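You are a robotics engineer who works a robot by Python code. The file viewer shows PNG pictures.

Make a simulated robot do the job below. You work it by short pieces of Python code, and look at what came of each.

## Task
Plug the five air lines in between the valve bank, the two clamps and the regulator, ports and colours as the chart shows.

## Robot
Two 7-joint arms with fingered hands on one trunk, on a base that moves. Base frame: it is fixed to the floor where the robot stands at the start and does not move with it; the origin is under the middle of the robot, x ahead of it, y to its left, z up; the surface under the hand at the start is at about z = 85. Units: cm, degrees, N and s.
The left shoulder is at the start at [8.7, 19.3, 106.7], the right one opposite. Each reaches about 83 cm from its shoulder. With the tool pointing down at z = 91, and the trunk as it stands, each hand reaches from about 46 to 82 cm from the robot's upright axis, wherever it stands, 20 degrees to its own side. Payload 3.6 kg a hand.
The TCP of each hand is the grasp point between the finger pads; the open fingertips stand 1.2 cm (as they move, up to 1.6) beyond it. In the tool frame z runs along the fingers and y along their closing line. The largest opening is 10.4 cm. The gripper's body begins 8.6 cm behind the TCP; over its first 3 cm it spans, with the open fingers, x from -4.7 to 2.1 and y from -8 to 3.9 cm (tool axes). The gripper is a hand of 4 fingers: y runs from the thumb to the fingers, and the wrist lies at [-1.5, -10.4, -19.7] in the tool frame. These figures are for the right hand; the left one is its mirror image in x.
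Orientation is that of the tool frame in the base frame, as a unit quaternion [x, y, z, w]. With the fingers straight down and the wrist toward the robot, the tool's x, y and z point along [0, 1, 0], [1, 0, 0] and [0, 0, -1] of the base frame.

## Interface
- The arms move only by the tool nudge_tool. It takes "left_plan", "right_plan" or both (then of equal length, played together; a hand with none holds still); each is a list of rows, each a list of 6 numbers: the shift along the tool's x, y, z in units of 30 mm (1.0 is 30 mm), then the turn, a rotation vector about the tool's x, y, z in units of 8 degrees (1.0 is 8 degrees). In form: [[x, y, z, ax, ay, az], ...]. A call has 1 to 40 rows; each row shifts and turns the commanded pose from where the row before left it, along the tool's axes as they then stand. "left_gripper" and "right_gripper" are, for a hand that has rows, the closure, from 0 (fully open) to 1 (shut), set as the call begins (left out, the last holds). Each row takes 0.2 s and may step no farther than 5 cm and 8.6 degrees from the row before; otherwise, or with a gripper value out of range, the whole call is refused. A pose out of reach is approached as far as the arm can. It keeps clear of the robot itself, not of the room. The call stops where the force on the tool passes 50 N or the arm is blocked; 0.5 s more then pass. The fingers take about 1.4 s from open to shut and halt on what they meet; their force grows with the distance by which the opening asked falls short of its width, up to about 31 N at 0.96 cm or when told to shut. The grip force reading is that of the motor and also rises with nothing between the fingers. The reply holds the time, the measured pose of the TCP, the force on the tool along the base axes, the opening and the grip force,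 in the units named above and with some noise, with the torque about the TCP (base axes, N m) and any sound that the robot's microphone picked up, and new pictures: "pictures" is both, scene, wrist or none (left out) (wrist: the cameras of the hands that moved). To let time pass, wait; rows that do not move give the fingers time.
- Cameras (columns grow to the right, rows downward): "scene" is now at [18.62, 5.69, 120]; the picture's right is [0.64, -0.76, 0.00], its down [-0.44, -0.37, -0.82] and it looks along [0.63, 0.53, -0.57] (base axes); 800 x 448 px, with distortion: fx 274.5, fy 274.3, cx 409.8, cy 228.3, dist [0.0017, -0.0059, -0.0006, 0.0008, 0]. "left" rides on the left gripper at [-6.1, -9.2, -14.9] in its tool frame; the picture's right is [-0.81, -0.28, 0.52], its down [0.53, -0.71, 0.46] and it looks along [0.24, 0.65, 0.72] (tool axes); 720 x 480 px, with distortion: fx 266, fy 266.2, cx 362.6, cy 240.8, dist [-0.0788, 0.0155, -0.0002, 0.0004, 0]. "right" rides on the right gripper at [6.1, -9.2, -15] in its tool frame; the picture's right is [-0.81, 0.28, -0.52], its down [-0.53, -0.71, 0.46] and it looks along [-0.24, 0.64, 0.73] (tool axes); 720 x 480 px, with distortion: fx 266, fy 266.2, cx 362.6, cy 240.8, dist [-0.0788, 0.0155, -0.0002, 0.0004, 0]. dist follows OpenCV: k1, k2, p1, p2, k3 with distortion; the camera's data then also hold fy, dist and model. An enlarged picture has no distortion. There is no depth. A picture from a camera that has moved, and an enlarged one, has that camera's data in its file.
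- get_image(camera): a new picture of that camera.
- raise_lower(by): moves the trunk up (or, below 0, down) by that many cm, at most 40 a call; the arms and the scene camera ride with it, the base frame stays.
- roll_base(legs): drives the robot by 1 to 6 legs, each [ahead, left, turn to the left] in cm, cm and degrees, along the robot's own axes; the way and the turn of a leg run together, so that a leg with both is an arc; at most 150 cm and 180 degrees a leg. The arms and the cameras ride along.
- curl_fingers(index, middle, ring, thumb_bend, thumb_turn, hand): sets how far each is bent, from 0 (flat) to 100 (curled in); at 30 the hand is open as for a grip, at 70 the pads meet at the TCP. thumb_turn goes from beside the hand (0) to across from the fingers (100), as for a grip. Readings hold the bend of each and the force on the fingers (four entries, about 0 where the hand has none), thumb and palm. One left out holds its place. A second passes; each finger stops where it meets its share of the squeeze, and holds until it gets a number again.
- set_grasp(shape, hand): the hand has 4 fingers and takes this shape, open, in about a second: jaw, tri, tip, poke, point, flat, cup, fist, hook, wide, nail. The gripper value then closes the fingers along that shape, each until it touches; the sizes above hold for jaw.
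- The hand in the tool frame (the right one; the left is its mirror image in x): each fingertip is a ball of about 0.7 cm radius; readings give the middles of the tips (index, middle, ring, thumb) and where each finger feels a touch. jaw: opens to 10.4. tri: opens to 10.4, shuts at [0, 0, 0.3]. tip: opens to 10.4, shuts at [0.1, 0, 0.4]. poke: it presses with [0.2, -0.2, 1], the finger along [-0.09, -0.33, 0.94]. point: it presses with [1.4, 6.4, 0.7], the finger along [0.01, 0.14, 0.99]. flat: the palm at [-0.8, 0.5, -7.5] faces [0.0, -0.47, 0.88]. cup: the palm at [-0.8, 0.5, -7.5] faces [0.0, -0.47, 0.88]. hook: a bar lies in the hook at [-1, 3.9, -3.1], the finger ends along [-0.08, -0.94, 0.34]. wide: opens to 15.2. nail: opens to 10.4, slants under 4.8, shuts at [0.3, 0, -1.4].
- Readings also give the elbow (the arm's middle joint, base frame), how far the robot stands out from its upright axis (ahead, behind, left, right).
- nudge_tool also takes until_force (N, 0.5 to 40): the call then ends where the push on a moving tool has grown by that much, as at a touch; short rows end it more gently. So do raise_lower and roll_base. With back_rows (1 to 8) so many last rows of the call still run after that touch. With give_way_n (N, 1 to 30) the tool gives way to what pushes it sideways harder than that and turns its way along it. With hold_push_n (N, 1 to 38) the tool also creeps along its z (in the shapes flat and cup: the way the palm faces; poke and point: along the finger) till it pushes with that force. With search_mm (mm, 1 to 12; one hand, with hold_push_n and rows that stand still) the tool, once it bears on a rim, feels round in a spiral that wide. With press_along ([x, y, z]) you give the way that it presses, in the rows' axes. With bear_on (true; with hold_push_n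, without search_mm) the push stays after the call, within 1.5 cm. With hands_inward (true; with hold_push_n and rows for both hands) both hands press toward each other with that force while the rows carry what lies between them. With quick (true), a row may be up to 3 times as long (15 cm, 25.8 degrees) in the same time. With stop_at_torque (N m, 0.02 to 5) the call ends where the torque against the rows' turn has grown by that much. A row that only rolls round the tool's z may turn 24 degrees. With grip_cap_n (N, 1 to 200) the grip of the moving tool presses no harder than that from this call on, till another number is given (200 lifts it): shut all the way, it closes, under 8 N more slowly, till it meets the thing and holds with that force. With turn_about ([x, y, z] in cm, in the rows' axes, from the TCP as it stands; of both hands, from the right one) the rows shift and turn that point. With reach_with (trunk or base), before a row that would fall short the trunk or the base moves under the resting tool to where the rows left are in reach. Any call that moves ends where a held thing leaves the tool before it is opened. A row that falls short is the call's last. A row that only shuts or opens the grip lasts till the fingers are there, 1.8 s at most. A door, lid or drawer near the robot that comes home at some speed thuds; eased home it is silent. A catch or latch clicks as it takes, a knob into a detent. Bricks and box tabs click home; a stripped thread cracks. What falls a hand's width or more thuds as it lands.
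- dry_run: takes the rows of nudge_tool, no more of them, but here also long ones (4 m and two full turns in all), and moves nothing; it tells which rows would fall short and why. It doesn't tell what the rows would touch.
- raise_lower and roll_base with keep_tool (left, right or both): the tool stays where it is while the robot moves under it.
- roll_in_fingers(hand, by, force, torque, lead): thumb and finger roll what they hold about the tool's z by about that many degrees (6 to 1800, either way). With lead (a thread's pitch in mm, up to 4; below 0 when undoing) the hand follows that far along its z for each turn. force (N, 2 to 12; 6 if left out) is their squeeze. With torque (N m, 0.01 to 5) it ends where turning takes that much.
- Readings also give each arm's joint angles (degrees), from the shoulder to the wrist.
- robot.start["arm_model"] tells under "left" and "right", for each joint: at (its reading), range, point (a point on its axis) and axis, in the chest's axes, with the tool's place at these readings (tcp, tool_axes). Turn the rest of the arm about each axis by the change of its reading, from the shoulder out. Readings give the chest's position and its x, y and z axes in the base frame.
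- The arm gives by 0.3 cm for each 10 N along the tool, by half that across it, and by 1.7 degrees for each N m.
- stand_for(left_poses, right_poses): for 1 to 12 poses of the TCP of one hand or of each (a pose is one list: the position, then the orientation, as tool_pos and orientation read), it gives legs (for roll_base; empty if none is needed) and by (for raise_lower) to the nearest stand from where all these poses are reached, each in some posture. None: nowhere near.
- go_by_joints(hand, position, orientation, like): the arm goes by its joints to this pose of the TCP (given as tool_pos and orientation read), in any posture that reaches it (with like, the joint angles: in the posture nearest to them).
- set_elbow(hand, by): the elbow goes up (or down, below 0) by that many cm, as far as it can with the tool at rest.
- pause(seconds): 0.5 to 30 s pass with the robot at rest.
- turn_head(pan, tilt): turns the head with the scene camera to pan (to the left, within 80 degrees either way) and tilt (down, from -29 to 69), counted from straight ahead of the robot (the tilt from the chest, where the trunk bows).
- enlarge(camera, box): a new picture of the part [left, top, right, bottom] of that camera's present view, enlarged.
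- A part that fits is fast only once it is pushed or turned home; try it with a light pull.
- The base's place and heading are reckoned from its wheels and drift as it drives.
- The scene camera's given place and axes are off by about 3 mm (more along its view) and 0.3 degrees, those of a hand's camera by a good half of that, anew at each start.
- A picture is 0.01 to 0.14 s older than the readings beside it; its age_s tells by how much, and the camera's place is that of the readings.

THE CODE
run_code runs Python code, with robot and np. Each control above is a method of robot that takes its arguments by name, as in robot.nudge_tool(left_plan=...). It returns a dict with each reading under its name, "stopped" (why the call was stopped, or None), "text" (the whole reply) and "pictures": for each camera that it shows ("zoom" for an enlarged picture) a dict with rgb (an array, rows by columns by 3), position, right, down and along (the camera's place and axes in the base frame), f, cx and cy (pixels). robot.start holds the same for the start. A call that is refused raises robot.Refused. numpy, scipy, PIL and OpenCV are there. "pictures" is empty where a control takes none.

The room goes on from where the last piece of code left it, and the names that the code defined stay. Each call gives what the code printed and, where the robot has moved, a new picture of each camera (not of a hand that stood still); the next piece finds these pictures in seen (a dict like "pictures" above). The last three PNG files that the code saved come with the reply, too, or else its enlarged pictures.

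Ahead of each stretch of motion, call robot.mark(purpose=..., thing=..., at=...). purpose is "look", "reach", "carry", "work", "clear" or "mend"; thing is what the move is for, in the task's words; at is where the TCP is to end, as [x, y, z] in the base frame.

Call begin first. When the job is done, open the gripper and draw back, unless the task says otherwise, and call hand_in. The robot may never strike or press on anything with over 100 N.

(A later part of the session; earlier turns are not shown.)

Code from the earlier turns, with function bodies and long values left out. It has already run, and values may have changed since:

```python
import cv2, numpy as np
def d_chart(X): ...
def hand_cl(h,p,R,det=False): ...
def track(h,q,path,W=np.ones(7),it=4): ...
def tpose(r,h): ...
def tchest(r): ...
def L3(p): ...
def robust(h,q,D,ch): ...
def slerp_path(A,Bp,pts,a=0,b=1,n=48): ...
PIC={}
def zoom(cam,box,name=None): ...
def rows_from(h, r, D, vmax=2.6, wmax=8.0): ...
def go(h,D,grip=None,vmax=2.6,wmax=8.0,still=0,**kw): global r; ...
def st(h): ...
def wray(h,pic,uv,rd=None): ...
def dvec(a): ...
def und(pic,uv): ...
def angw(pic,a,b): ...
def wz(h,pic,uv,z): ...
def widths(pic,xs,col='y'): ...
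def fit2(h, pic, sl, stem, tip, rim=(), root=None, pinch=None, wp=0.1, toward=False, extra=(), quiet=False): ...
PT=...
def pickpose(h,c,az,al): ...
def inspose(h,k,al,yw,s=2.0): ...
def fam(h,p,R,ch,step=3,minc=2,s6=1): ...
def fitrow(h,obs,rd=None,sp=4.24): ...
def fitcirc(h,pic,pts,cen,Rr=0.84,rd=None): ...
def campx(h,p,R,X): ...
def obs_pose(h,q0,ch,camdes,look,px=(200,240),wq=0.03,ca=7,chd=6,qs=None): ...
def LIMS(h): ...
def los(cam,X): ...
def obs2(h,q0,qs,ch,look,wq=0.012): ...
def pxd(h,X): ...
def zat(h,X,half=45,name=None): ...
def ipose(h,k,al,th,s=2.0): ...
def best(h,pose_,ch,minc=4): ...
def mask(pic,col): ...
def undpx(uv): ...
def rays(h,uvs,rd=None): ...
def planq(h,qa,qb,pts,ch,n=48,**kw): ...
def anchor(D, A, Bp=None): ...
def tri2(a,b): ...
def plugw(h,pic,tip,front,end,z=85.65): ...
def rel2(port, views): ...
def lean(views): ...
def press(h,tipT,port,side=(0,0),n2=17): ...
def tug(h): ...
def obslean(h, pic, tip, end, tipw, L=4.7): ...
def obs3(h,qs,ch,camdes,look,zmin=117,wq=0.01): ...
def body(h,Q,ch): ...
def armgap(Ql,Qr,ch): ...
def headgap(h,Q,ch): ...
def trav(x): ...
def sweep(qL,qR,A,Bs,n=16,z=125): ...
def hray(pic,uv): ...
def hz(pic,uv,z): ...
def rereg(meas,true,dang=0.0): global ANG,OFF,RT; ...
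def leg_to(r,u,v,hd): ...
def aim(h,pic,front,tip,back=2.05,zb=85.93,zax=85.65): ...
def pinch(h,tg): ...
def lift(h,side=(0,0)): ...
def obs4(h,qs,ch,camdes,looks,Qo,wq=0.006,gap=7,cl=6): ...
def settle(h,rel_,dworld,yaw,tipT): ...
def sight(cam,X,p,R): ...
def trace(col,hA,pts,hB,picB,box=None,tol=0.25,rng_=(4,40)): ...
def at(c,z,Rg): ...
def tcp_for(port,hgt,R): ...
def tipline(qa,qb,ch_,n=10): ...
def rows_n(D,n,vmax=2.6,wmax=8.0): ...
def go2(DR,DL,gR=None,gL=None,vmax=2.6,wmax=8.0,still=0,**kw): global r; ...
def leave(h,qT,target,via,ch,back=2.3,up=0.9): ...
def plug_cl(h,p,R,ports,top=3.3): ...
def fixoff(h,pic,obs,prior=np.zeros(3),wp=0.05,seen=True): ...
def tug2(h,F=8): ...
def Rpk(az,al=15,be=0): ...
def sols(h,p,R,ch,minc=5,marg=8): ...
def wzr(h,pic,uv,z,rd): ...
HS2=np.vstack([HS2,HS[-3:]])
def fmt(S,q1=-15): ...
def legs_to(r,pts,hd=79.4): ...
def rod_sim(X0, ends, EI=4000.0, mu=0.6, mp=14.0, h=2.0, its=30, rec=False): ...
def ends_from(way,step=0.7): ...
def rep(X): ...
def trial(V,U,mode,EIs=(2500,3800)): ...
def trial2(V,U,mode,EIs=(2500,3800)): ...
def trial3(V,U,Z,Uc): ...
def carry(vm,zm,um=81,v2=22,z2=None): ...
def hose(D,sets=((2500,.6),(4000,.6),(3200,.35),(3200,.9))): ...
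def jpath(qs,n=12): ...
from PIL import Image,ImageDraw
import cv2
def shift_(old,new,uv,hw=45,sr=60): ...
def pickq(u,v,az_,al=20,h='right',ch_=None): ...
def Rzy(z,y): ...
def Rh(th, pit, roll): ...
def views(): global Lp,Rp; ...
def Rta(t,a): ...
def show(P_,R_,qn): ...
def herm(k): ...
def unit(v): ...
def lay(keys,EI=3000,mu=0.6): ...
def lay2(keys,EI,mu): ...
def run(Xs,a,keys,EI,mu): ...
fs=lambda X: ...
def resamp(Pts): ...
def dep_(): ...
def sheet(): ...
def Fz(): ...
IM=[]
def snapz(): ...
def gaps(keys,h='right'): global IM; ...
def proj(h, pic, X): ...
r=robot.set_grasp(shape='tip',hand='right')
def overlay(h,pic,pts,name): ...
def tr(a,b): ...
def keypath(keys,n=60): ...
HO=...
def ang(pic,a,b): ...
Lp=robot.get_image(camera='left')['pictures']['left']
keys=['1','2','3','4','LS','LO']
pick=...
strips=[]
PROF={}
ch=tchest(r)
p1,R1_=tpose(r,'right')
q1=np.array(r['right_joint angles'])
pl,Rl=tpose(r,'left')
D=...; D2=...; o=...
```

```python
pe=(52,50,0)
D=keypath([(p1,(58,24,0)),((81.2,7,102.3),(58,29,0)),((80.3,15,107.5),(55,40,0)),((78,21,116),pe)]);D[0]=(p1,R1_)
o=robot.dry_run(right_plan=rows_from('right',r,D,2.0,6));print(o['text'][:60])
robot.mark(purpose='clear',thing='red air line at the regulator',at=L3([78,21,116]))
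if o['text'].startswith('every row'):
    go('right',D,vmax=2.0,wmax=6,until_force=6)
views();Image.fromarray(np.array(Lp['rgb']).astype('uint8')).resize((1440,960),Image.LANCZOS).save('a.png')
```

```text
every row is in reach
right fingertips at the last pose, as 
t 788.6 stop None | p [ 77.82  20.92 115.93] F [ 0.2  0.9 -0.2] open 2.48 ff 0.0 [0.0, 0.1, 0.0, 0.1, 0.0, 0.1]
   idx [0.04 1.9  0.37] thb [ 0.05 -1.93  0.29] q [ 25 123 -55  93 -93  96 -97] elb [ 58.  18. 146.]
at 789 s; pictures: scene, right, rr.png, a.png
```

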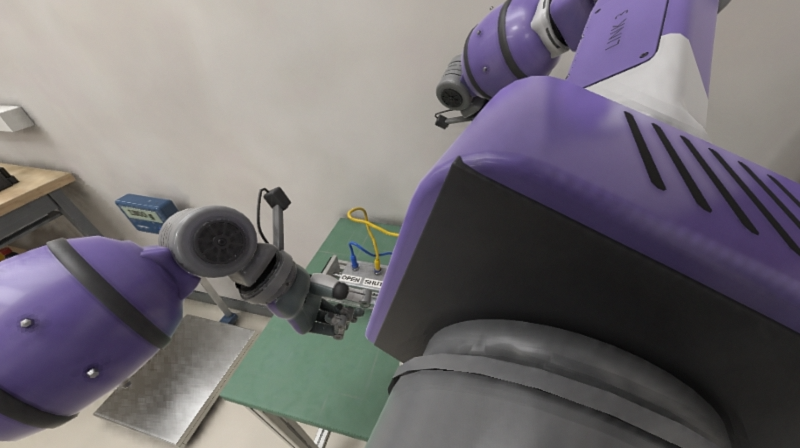

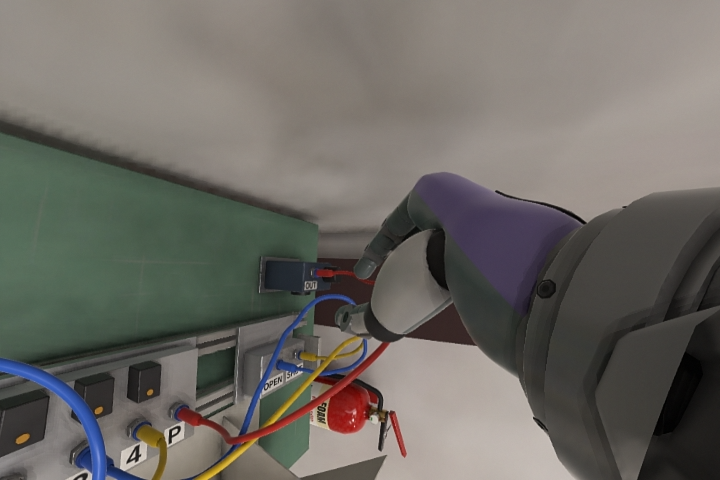

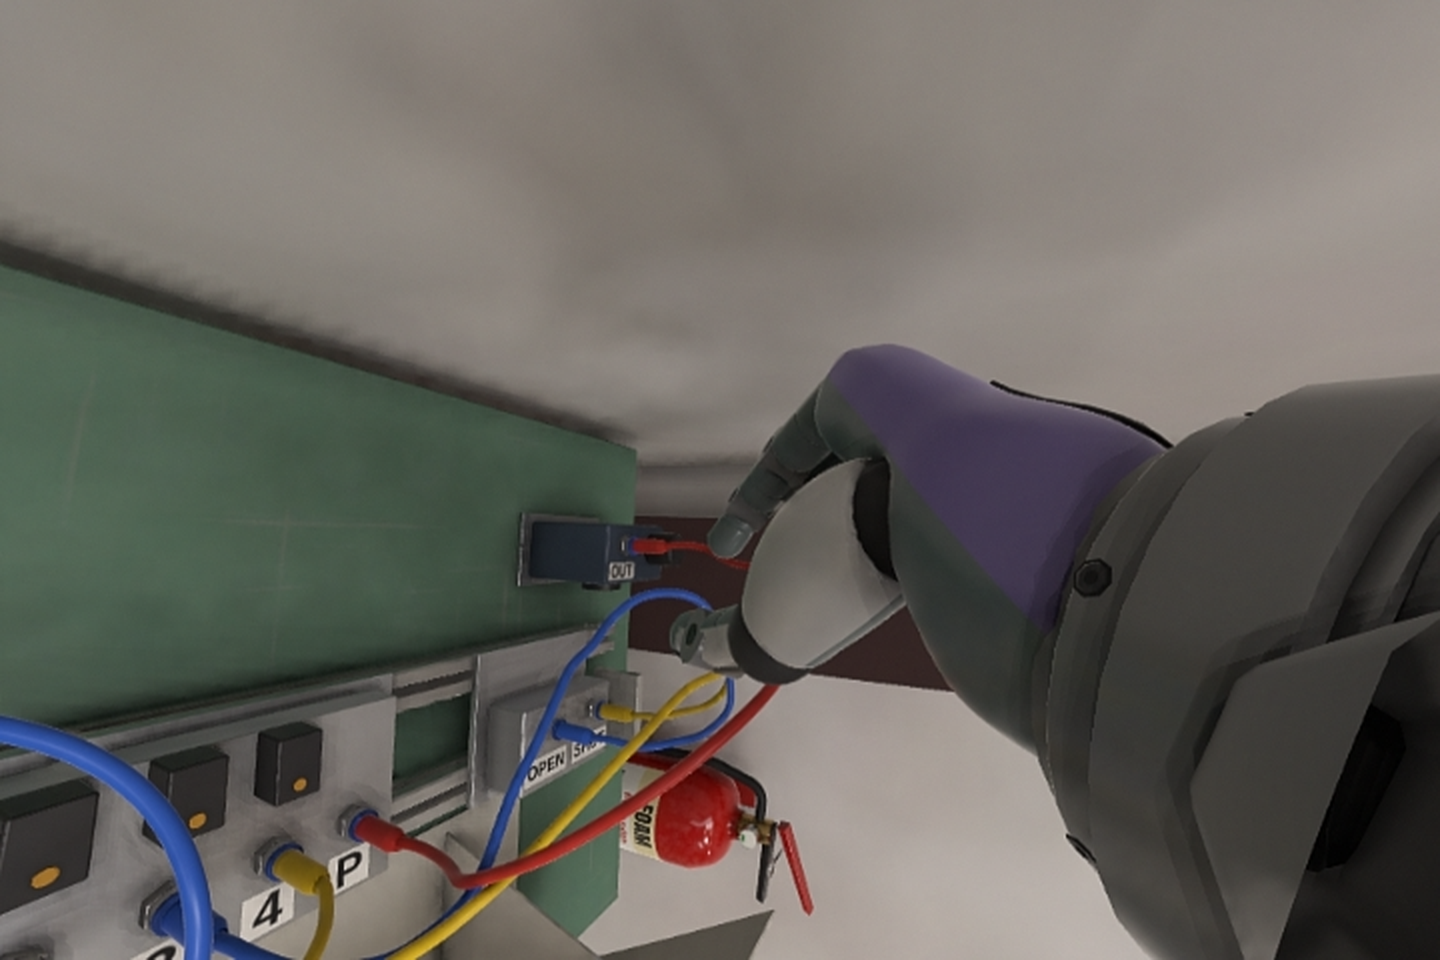

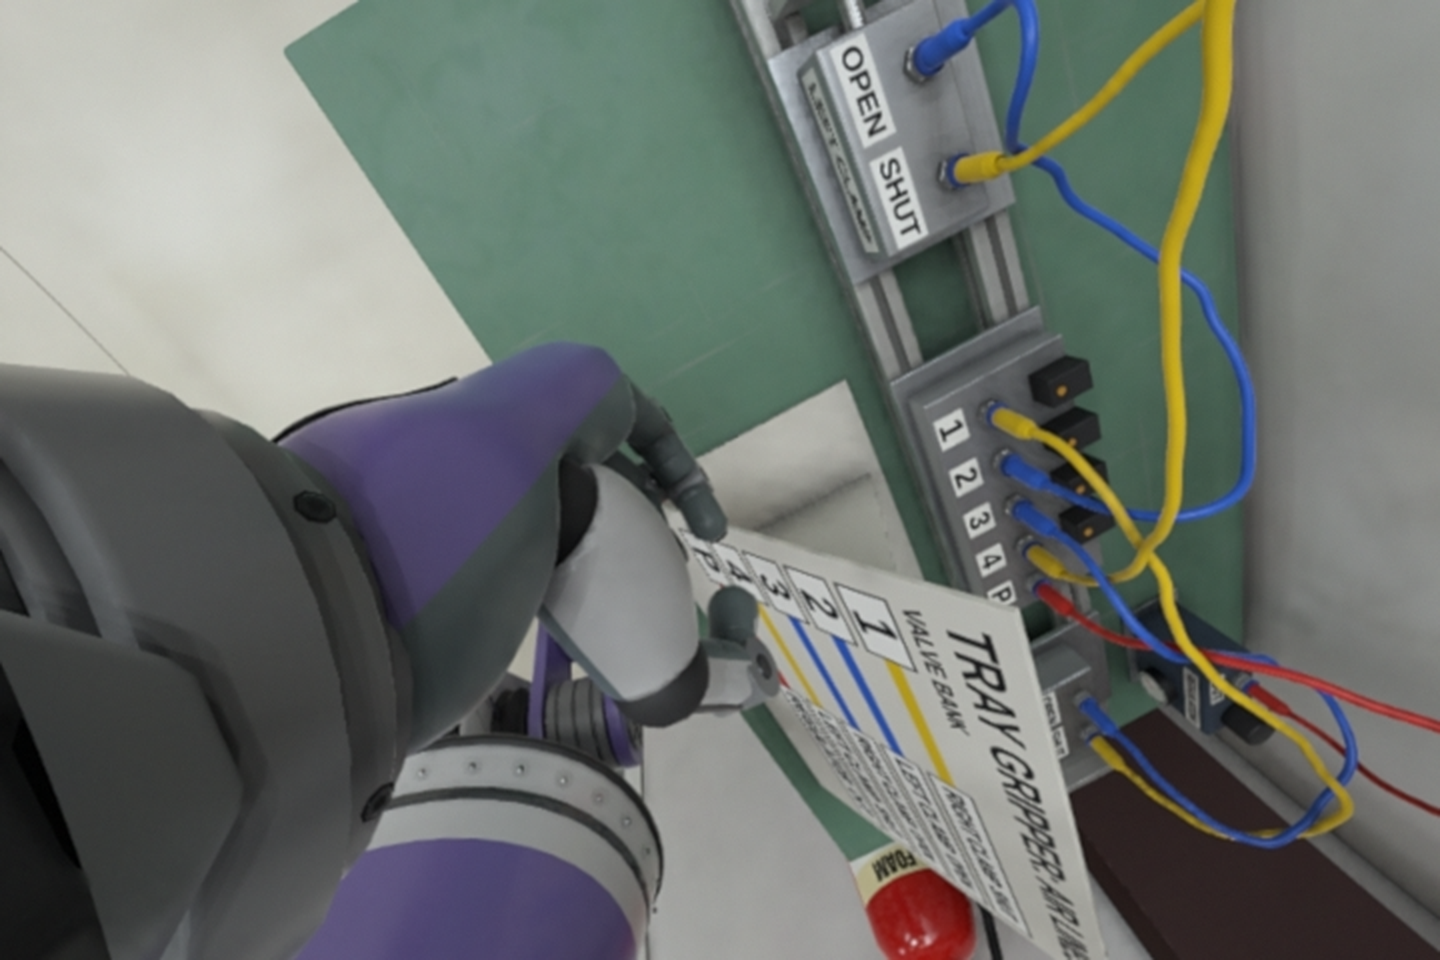

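```python
print('red');trace('r','right',[(232,441),(260,433),(290,419),(320,402),(350,378),(370,358),(384,345)],'left',Lp,box=[520,290,720,370],tol=0.3,rng_=(8,50))
zc_=zoom('left',[330,250,560,480],'chartfin')
Image.fromarray(np.array(zc_['rgb']).astype('uint8')).rotate(68,expand=True,resample=Image.BICUBIC).save('chart.png')
ch=tchest(r);p1,R1_=tpose(r,'right');q1=np.array(r['right_joint angles'])
D2=keypath([(p1,pe),((75.5,25,125),(55,52,0))],20);D2[0]=(p1,R1_);robust('right',q1,D2,ch)
pl,Rl=tpose(r,'left');DL=slerp_path(Rl,Rl,[pl,pl+[-3,4,6.]],0,1,20);robust('left',np.array(r['left_joint angles']),DL,ch)
rowsR=rows_from('right',r,D2,1.6,6);rowsL=rows_from('left',r,DL,1.3,6);print(len(rowsR),len(rowsL))
n=max(len(rowsR),len(rowsL));rowsR+=[[0.]*6]*(n-len(rowsR));rowsL+=[[0.]*6]*(n-len(rowsL))
print(robot.dry_run(right_plan=rowsR,left_plan=rowsL)['text'][:400])
```

```text
red
(232, 441) [array([ 63.5,  20.1, 103.7])]
(260, 433) [array([ 65.7,  20.7, 107.5])]
(290, 419) [array([ 67.3,  20.2, 110. ]), array([ 65.7,  17.8, 108.2])]
(320, 402) [array([ 68.8,  19.3, 112.2])]
(350, 378) []
(370, 358) []
(384, 345) []
  end [  25  131  -42   96  -89  104 -101] [ 56.  19. 150.] min arm 13.8 hand 7.6 maxerr [0. 0.]
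  end [  27  129  -42   96  -91  107 -101] [ 56.  18. 149.] min arm 13.8 hand 7.6 maxerr [0. 0.]
  end [  23  133  -43   96  -87  102 -101] [ 55.  19. 150.] min arm 13.8 hand 7.6 maxerr [0. 0.]
  end [ 95  -2 -84  90 -70  77 -70] [  5.  65. 129.] min arm 25.5 hand 8.6 maxerr [0. 0.]
  end [ 93  -2 -82  90 -72  80 -69] [  5.  64. 128.] min arm 25.5 hand 8.6 maxerr [0. 0.]
  end [ 95  -2 -84  90 -70  78 -70] [  5.  65. 129.] min arm 25.5 hand 8.6 maxerr [0. 0.]
9 9
every row is in reach
left fingertips at the last pose, as now bent (base frame): [[31.6, 56.3, 113.6], [29.4, 57.8, 116.7], [27.5, 57.8, 117.1], [31.6, 54.8, 116.9]]
right fingertips at the last pose, as now bent (base frame): [[73.2, 38.0, 124.7], [72.2, 41.2, 129.4], [71.5, 40.5, 130.9], [69.7, 39.6, 124.8]]
at 789 s; pictures: scene, chart.png
```

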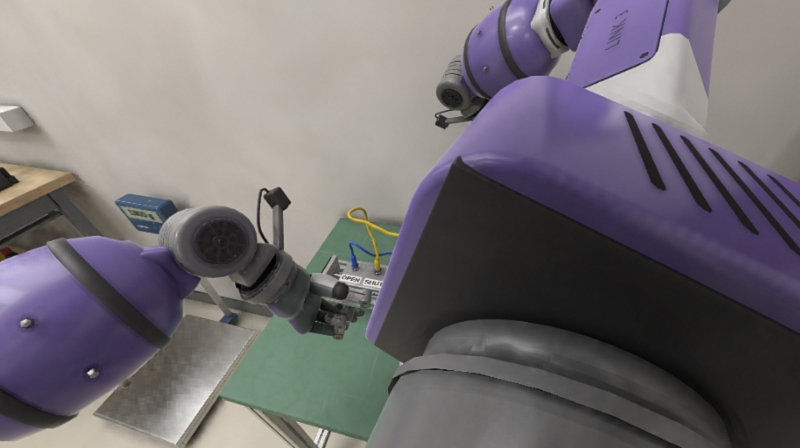

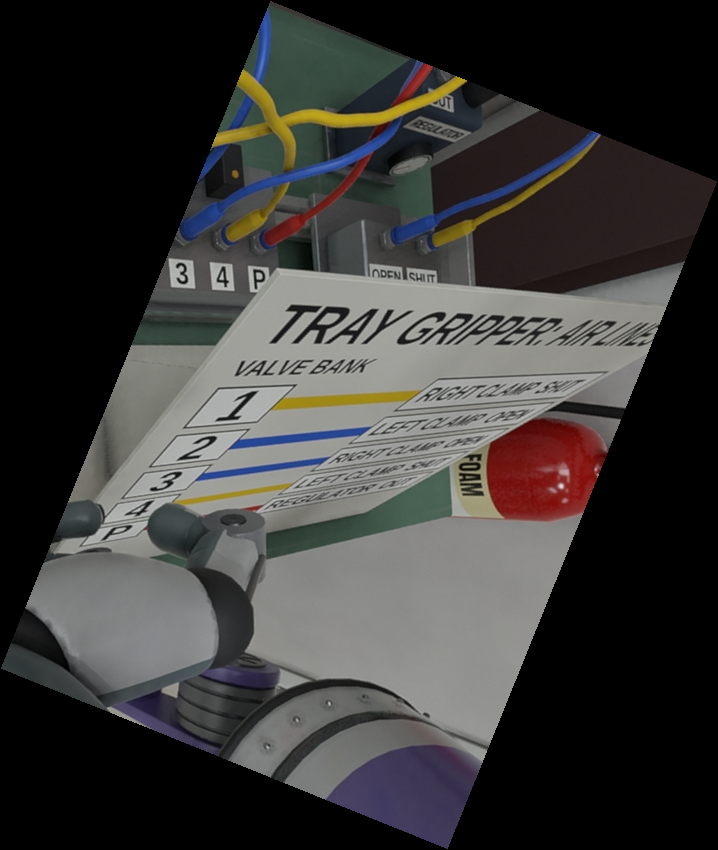

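```python
robot.mark(purpose='clear',thing='the five air lines',at=L3([75.5,25,125]))
r=robot.nudge_tool(right_plan=rowsR,left_plan=rowsL,right_gripper=0.0,left_gripper=0.0)
st('right');st('left');print(r.get('heard'))
views();Image.fromarray(np.array(Lp['rgb']).astype('uint8')).resize((1440,960),Image.LANCZOS).save('a.png')
gaps(['1','2','3','4','P','LS','LO','RO','RS'],'left')
```

```text
t 790.7 stop None | p [ 75.27  25.01 125.08] F [ 0.7 -0.   0. ] open 9.89 ff 0.1 [0.0, 0.0, 0.0, 0.0, 0.1, 0.0]
   idx [0.05 5.75 0.2 ] thb [-0.02 -5.97  0.18] q [  23  133  -43   97  -86  101 -101] elb [ 55.  19. 151.]
t 790.7 stop None | p [ 39.38  47.61 114.65] F [ 0.4 -0.1  0.2] open 9.68 ff 0.1 [0.1, 0.1, 0.0, 0.1, 0.0, 0.0]
   idx [0.01 5.65 0.29] thb [-0.05 -5.93  0.26] q [ 98  -1 -87  91 -67  75 -71] elb [  5.  65. 130.]
None
1 [499.28 213.47] 15
2 [504.7  234.46] 15
3 [509.61 253.92] 15
4 [513.94 271.93] 15
P [517.92 288.45] 15
LS [485.99 116.19] 15
LO [473.91  72.58] 15
RO [540.69 341.02] 15
RS [543.49 356.95] 15
at 794 s; pictures: scene, right, left, rr.png, a.png
```

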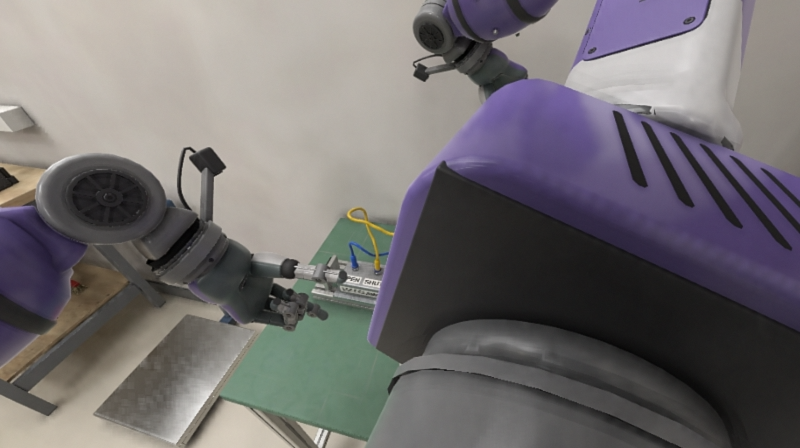

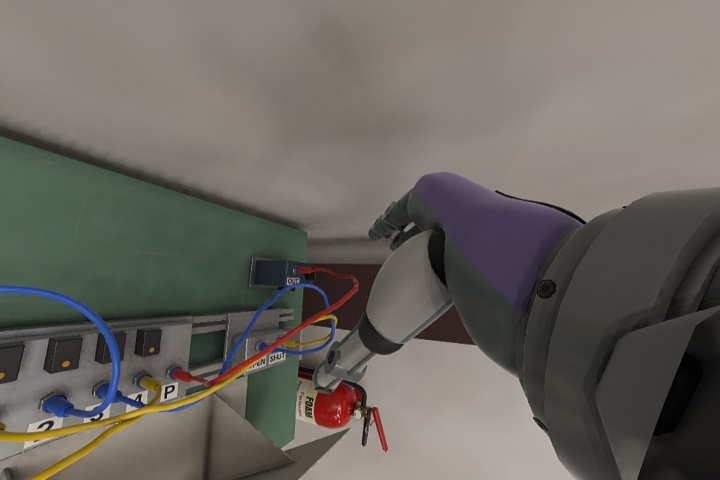

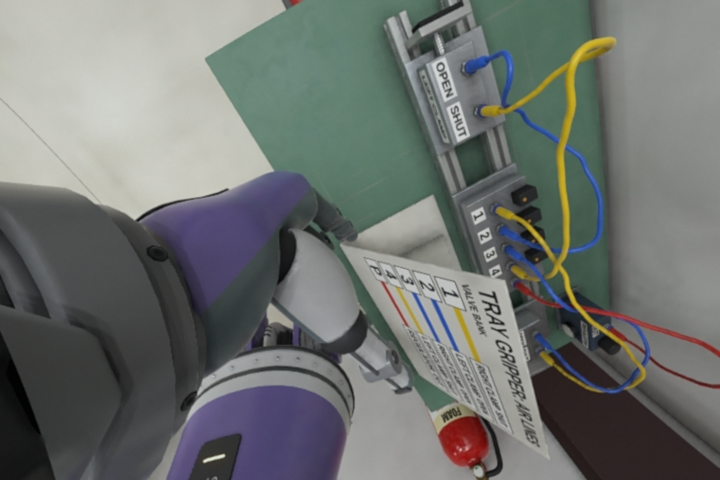

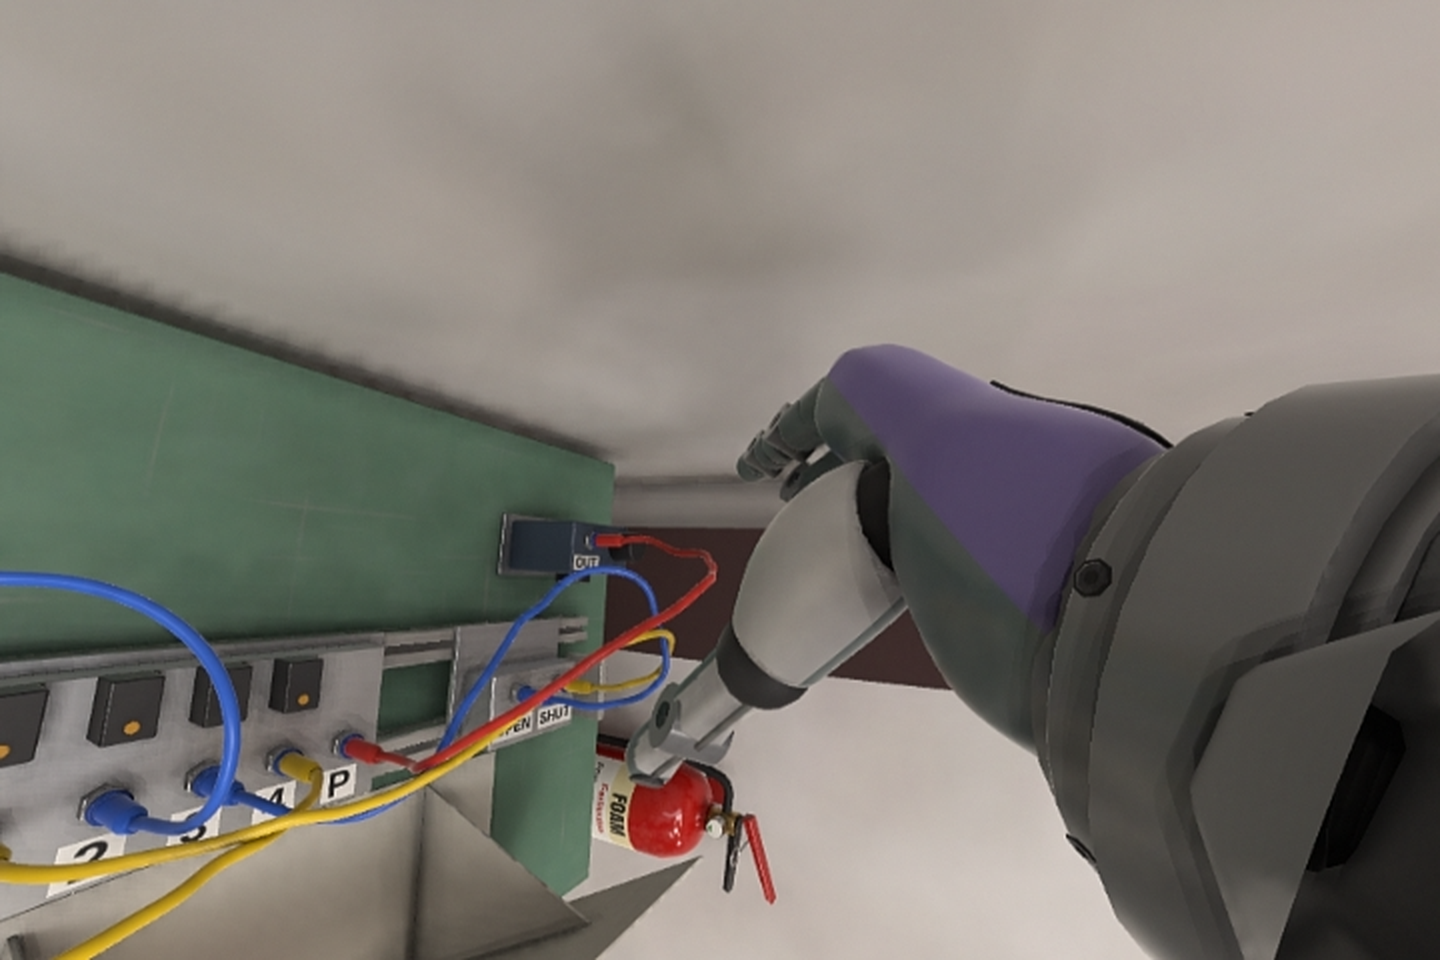

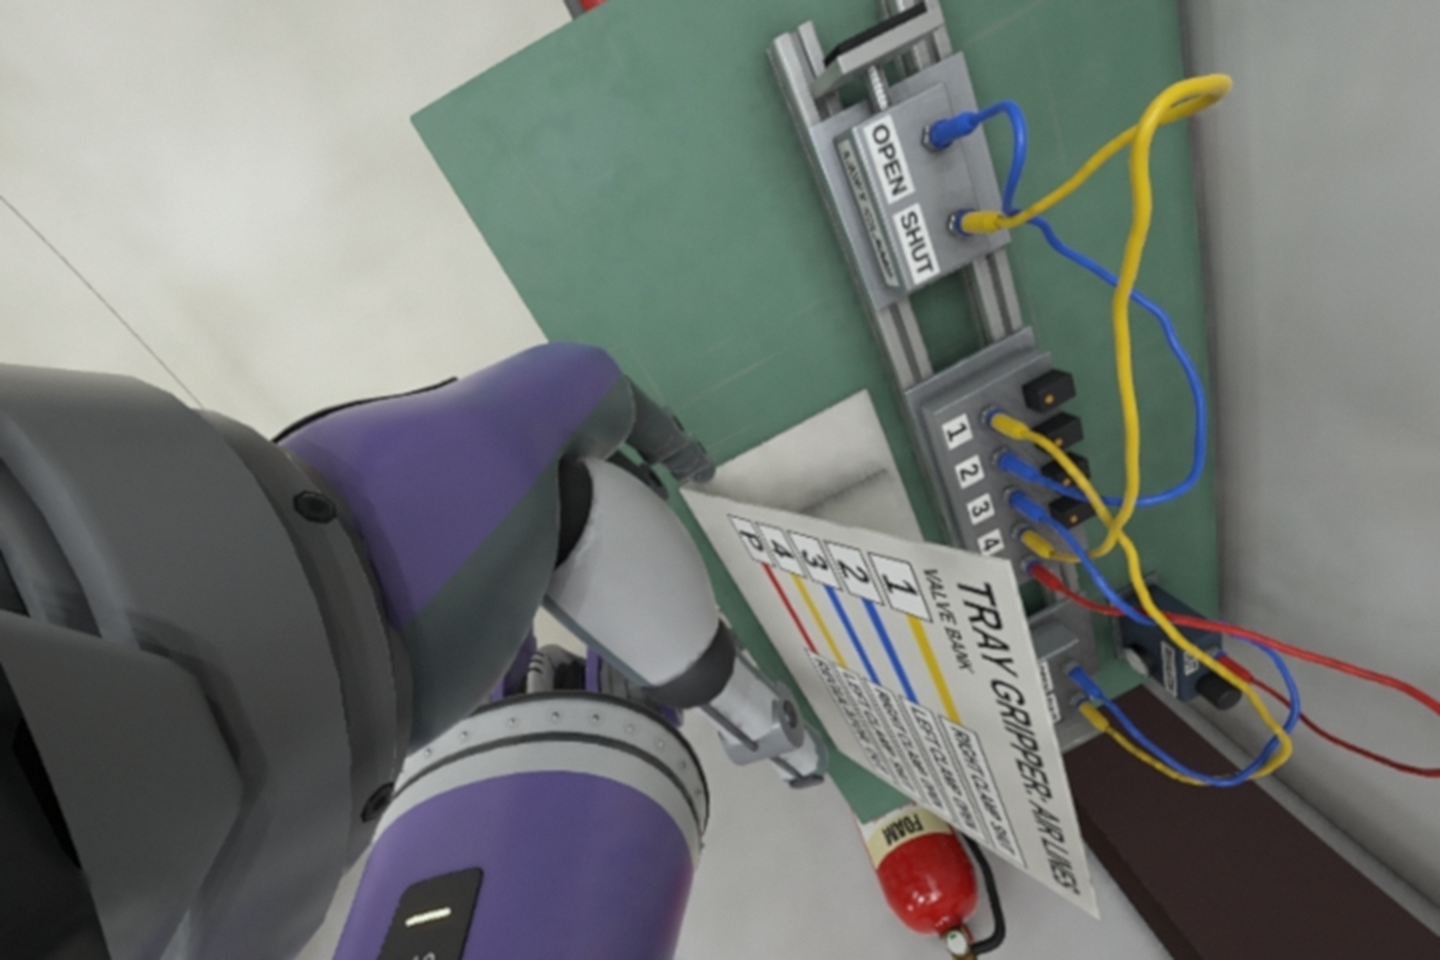

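View /workdir/runs/start0/b.png

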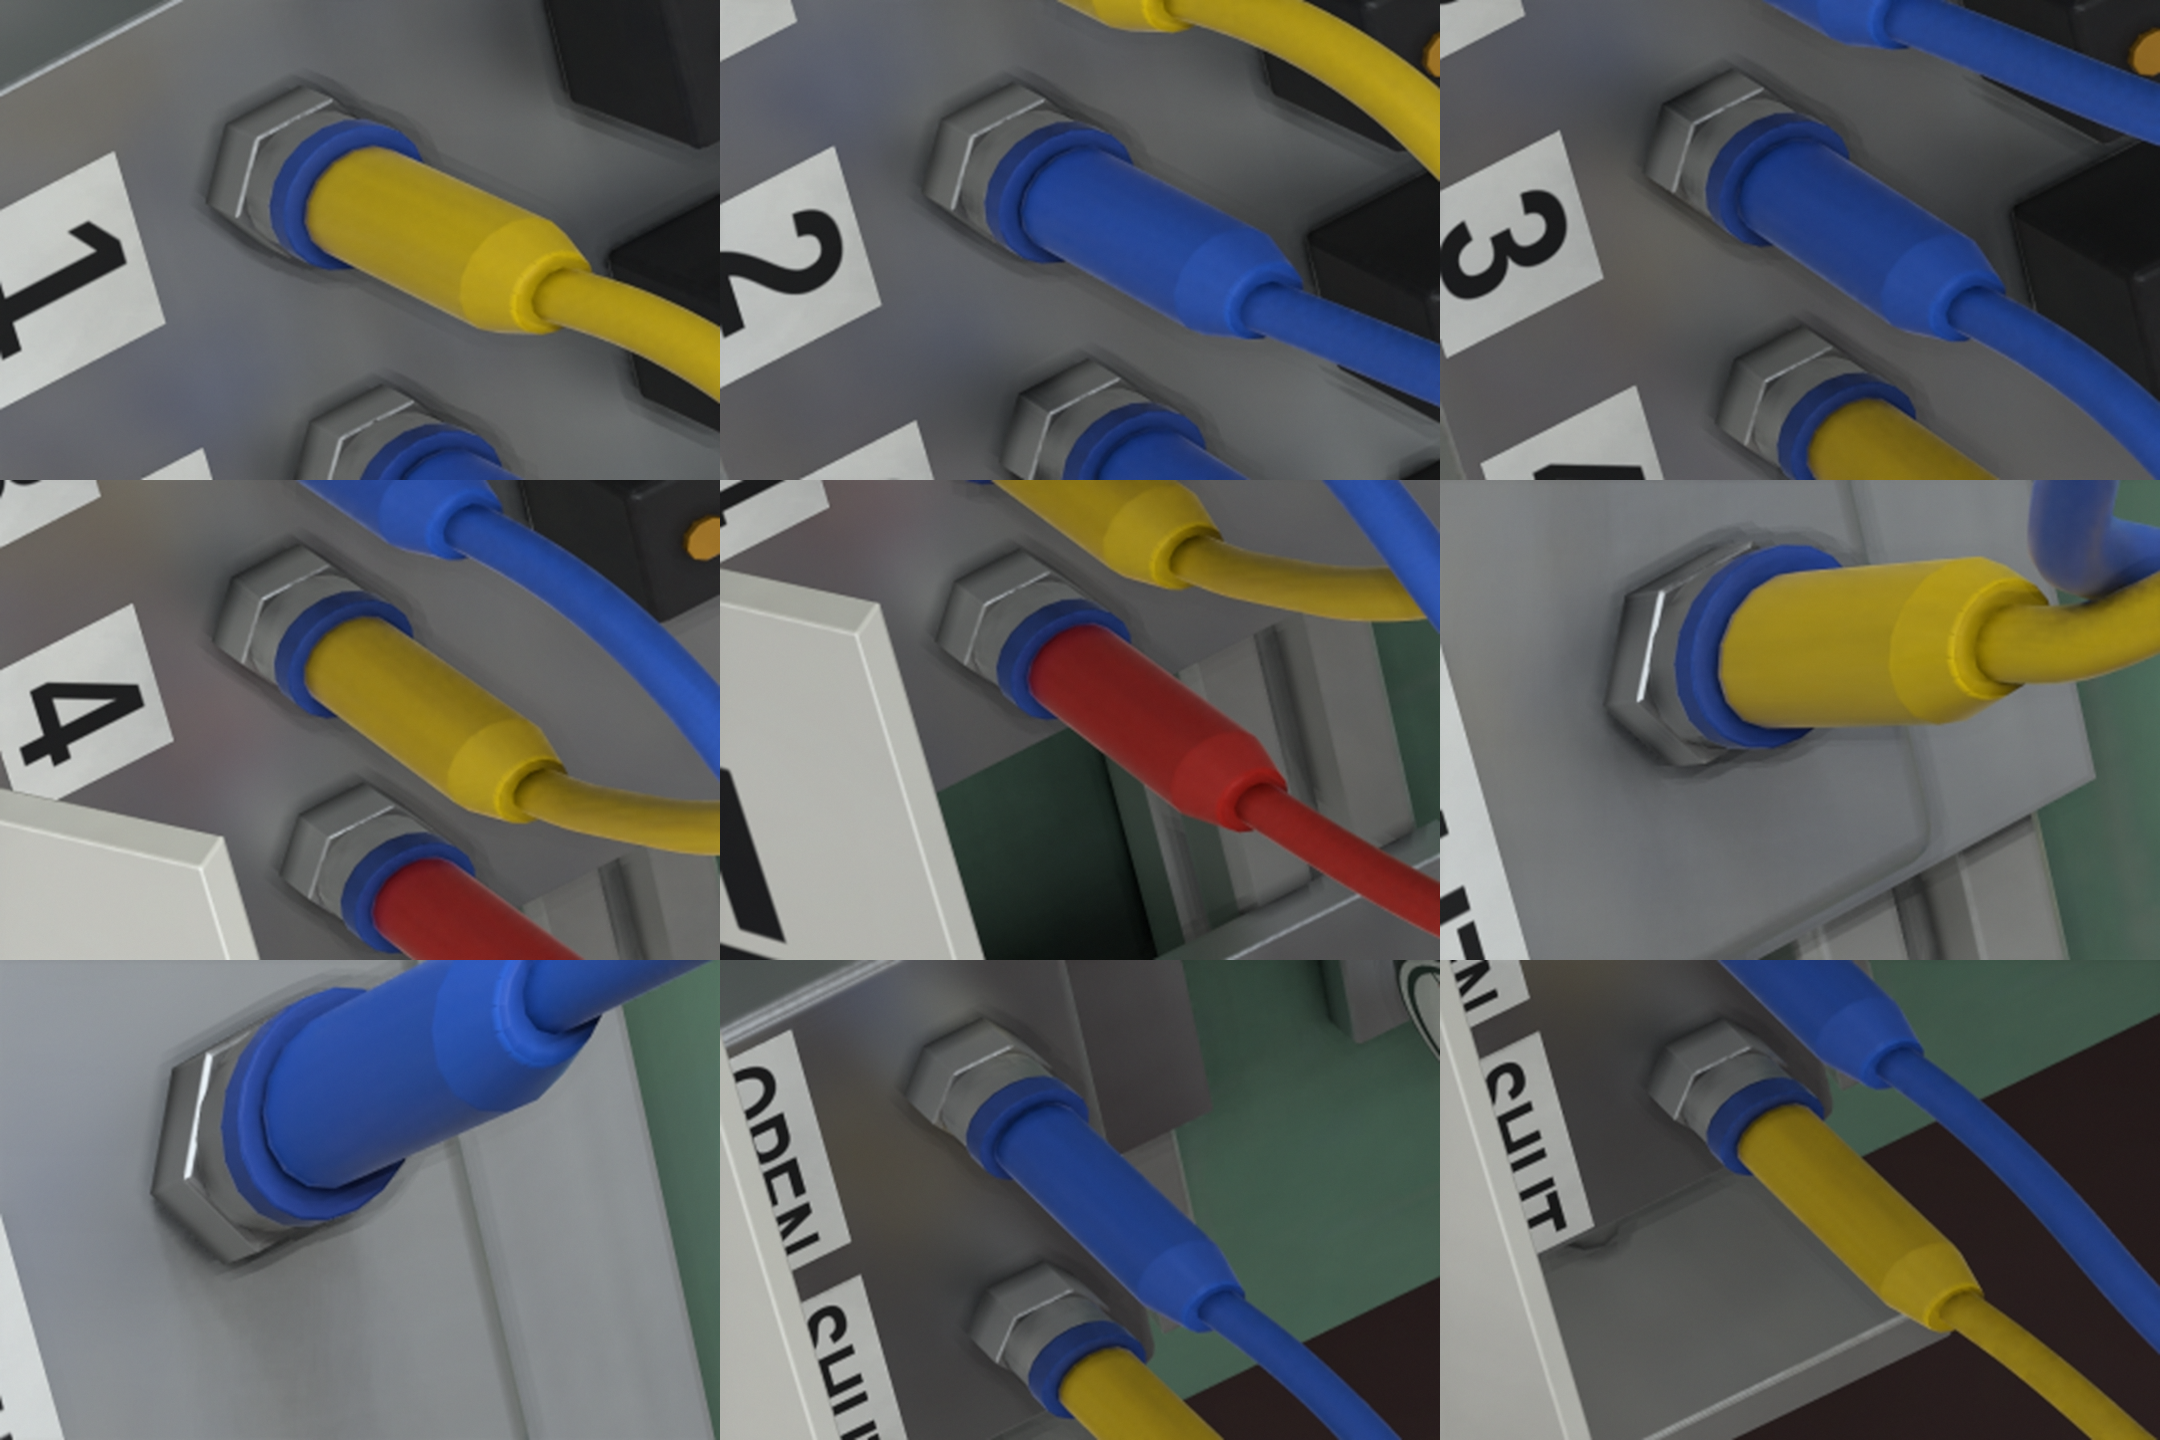

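Request:
hand_in()

```text
Handed in.
```

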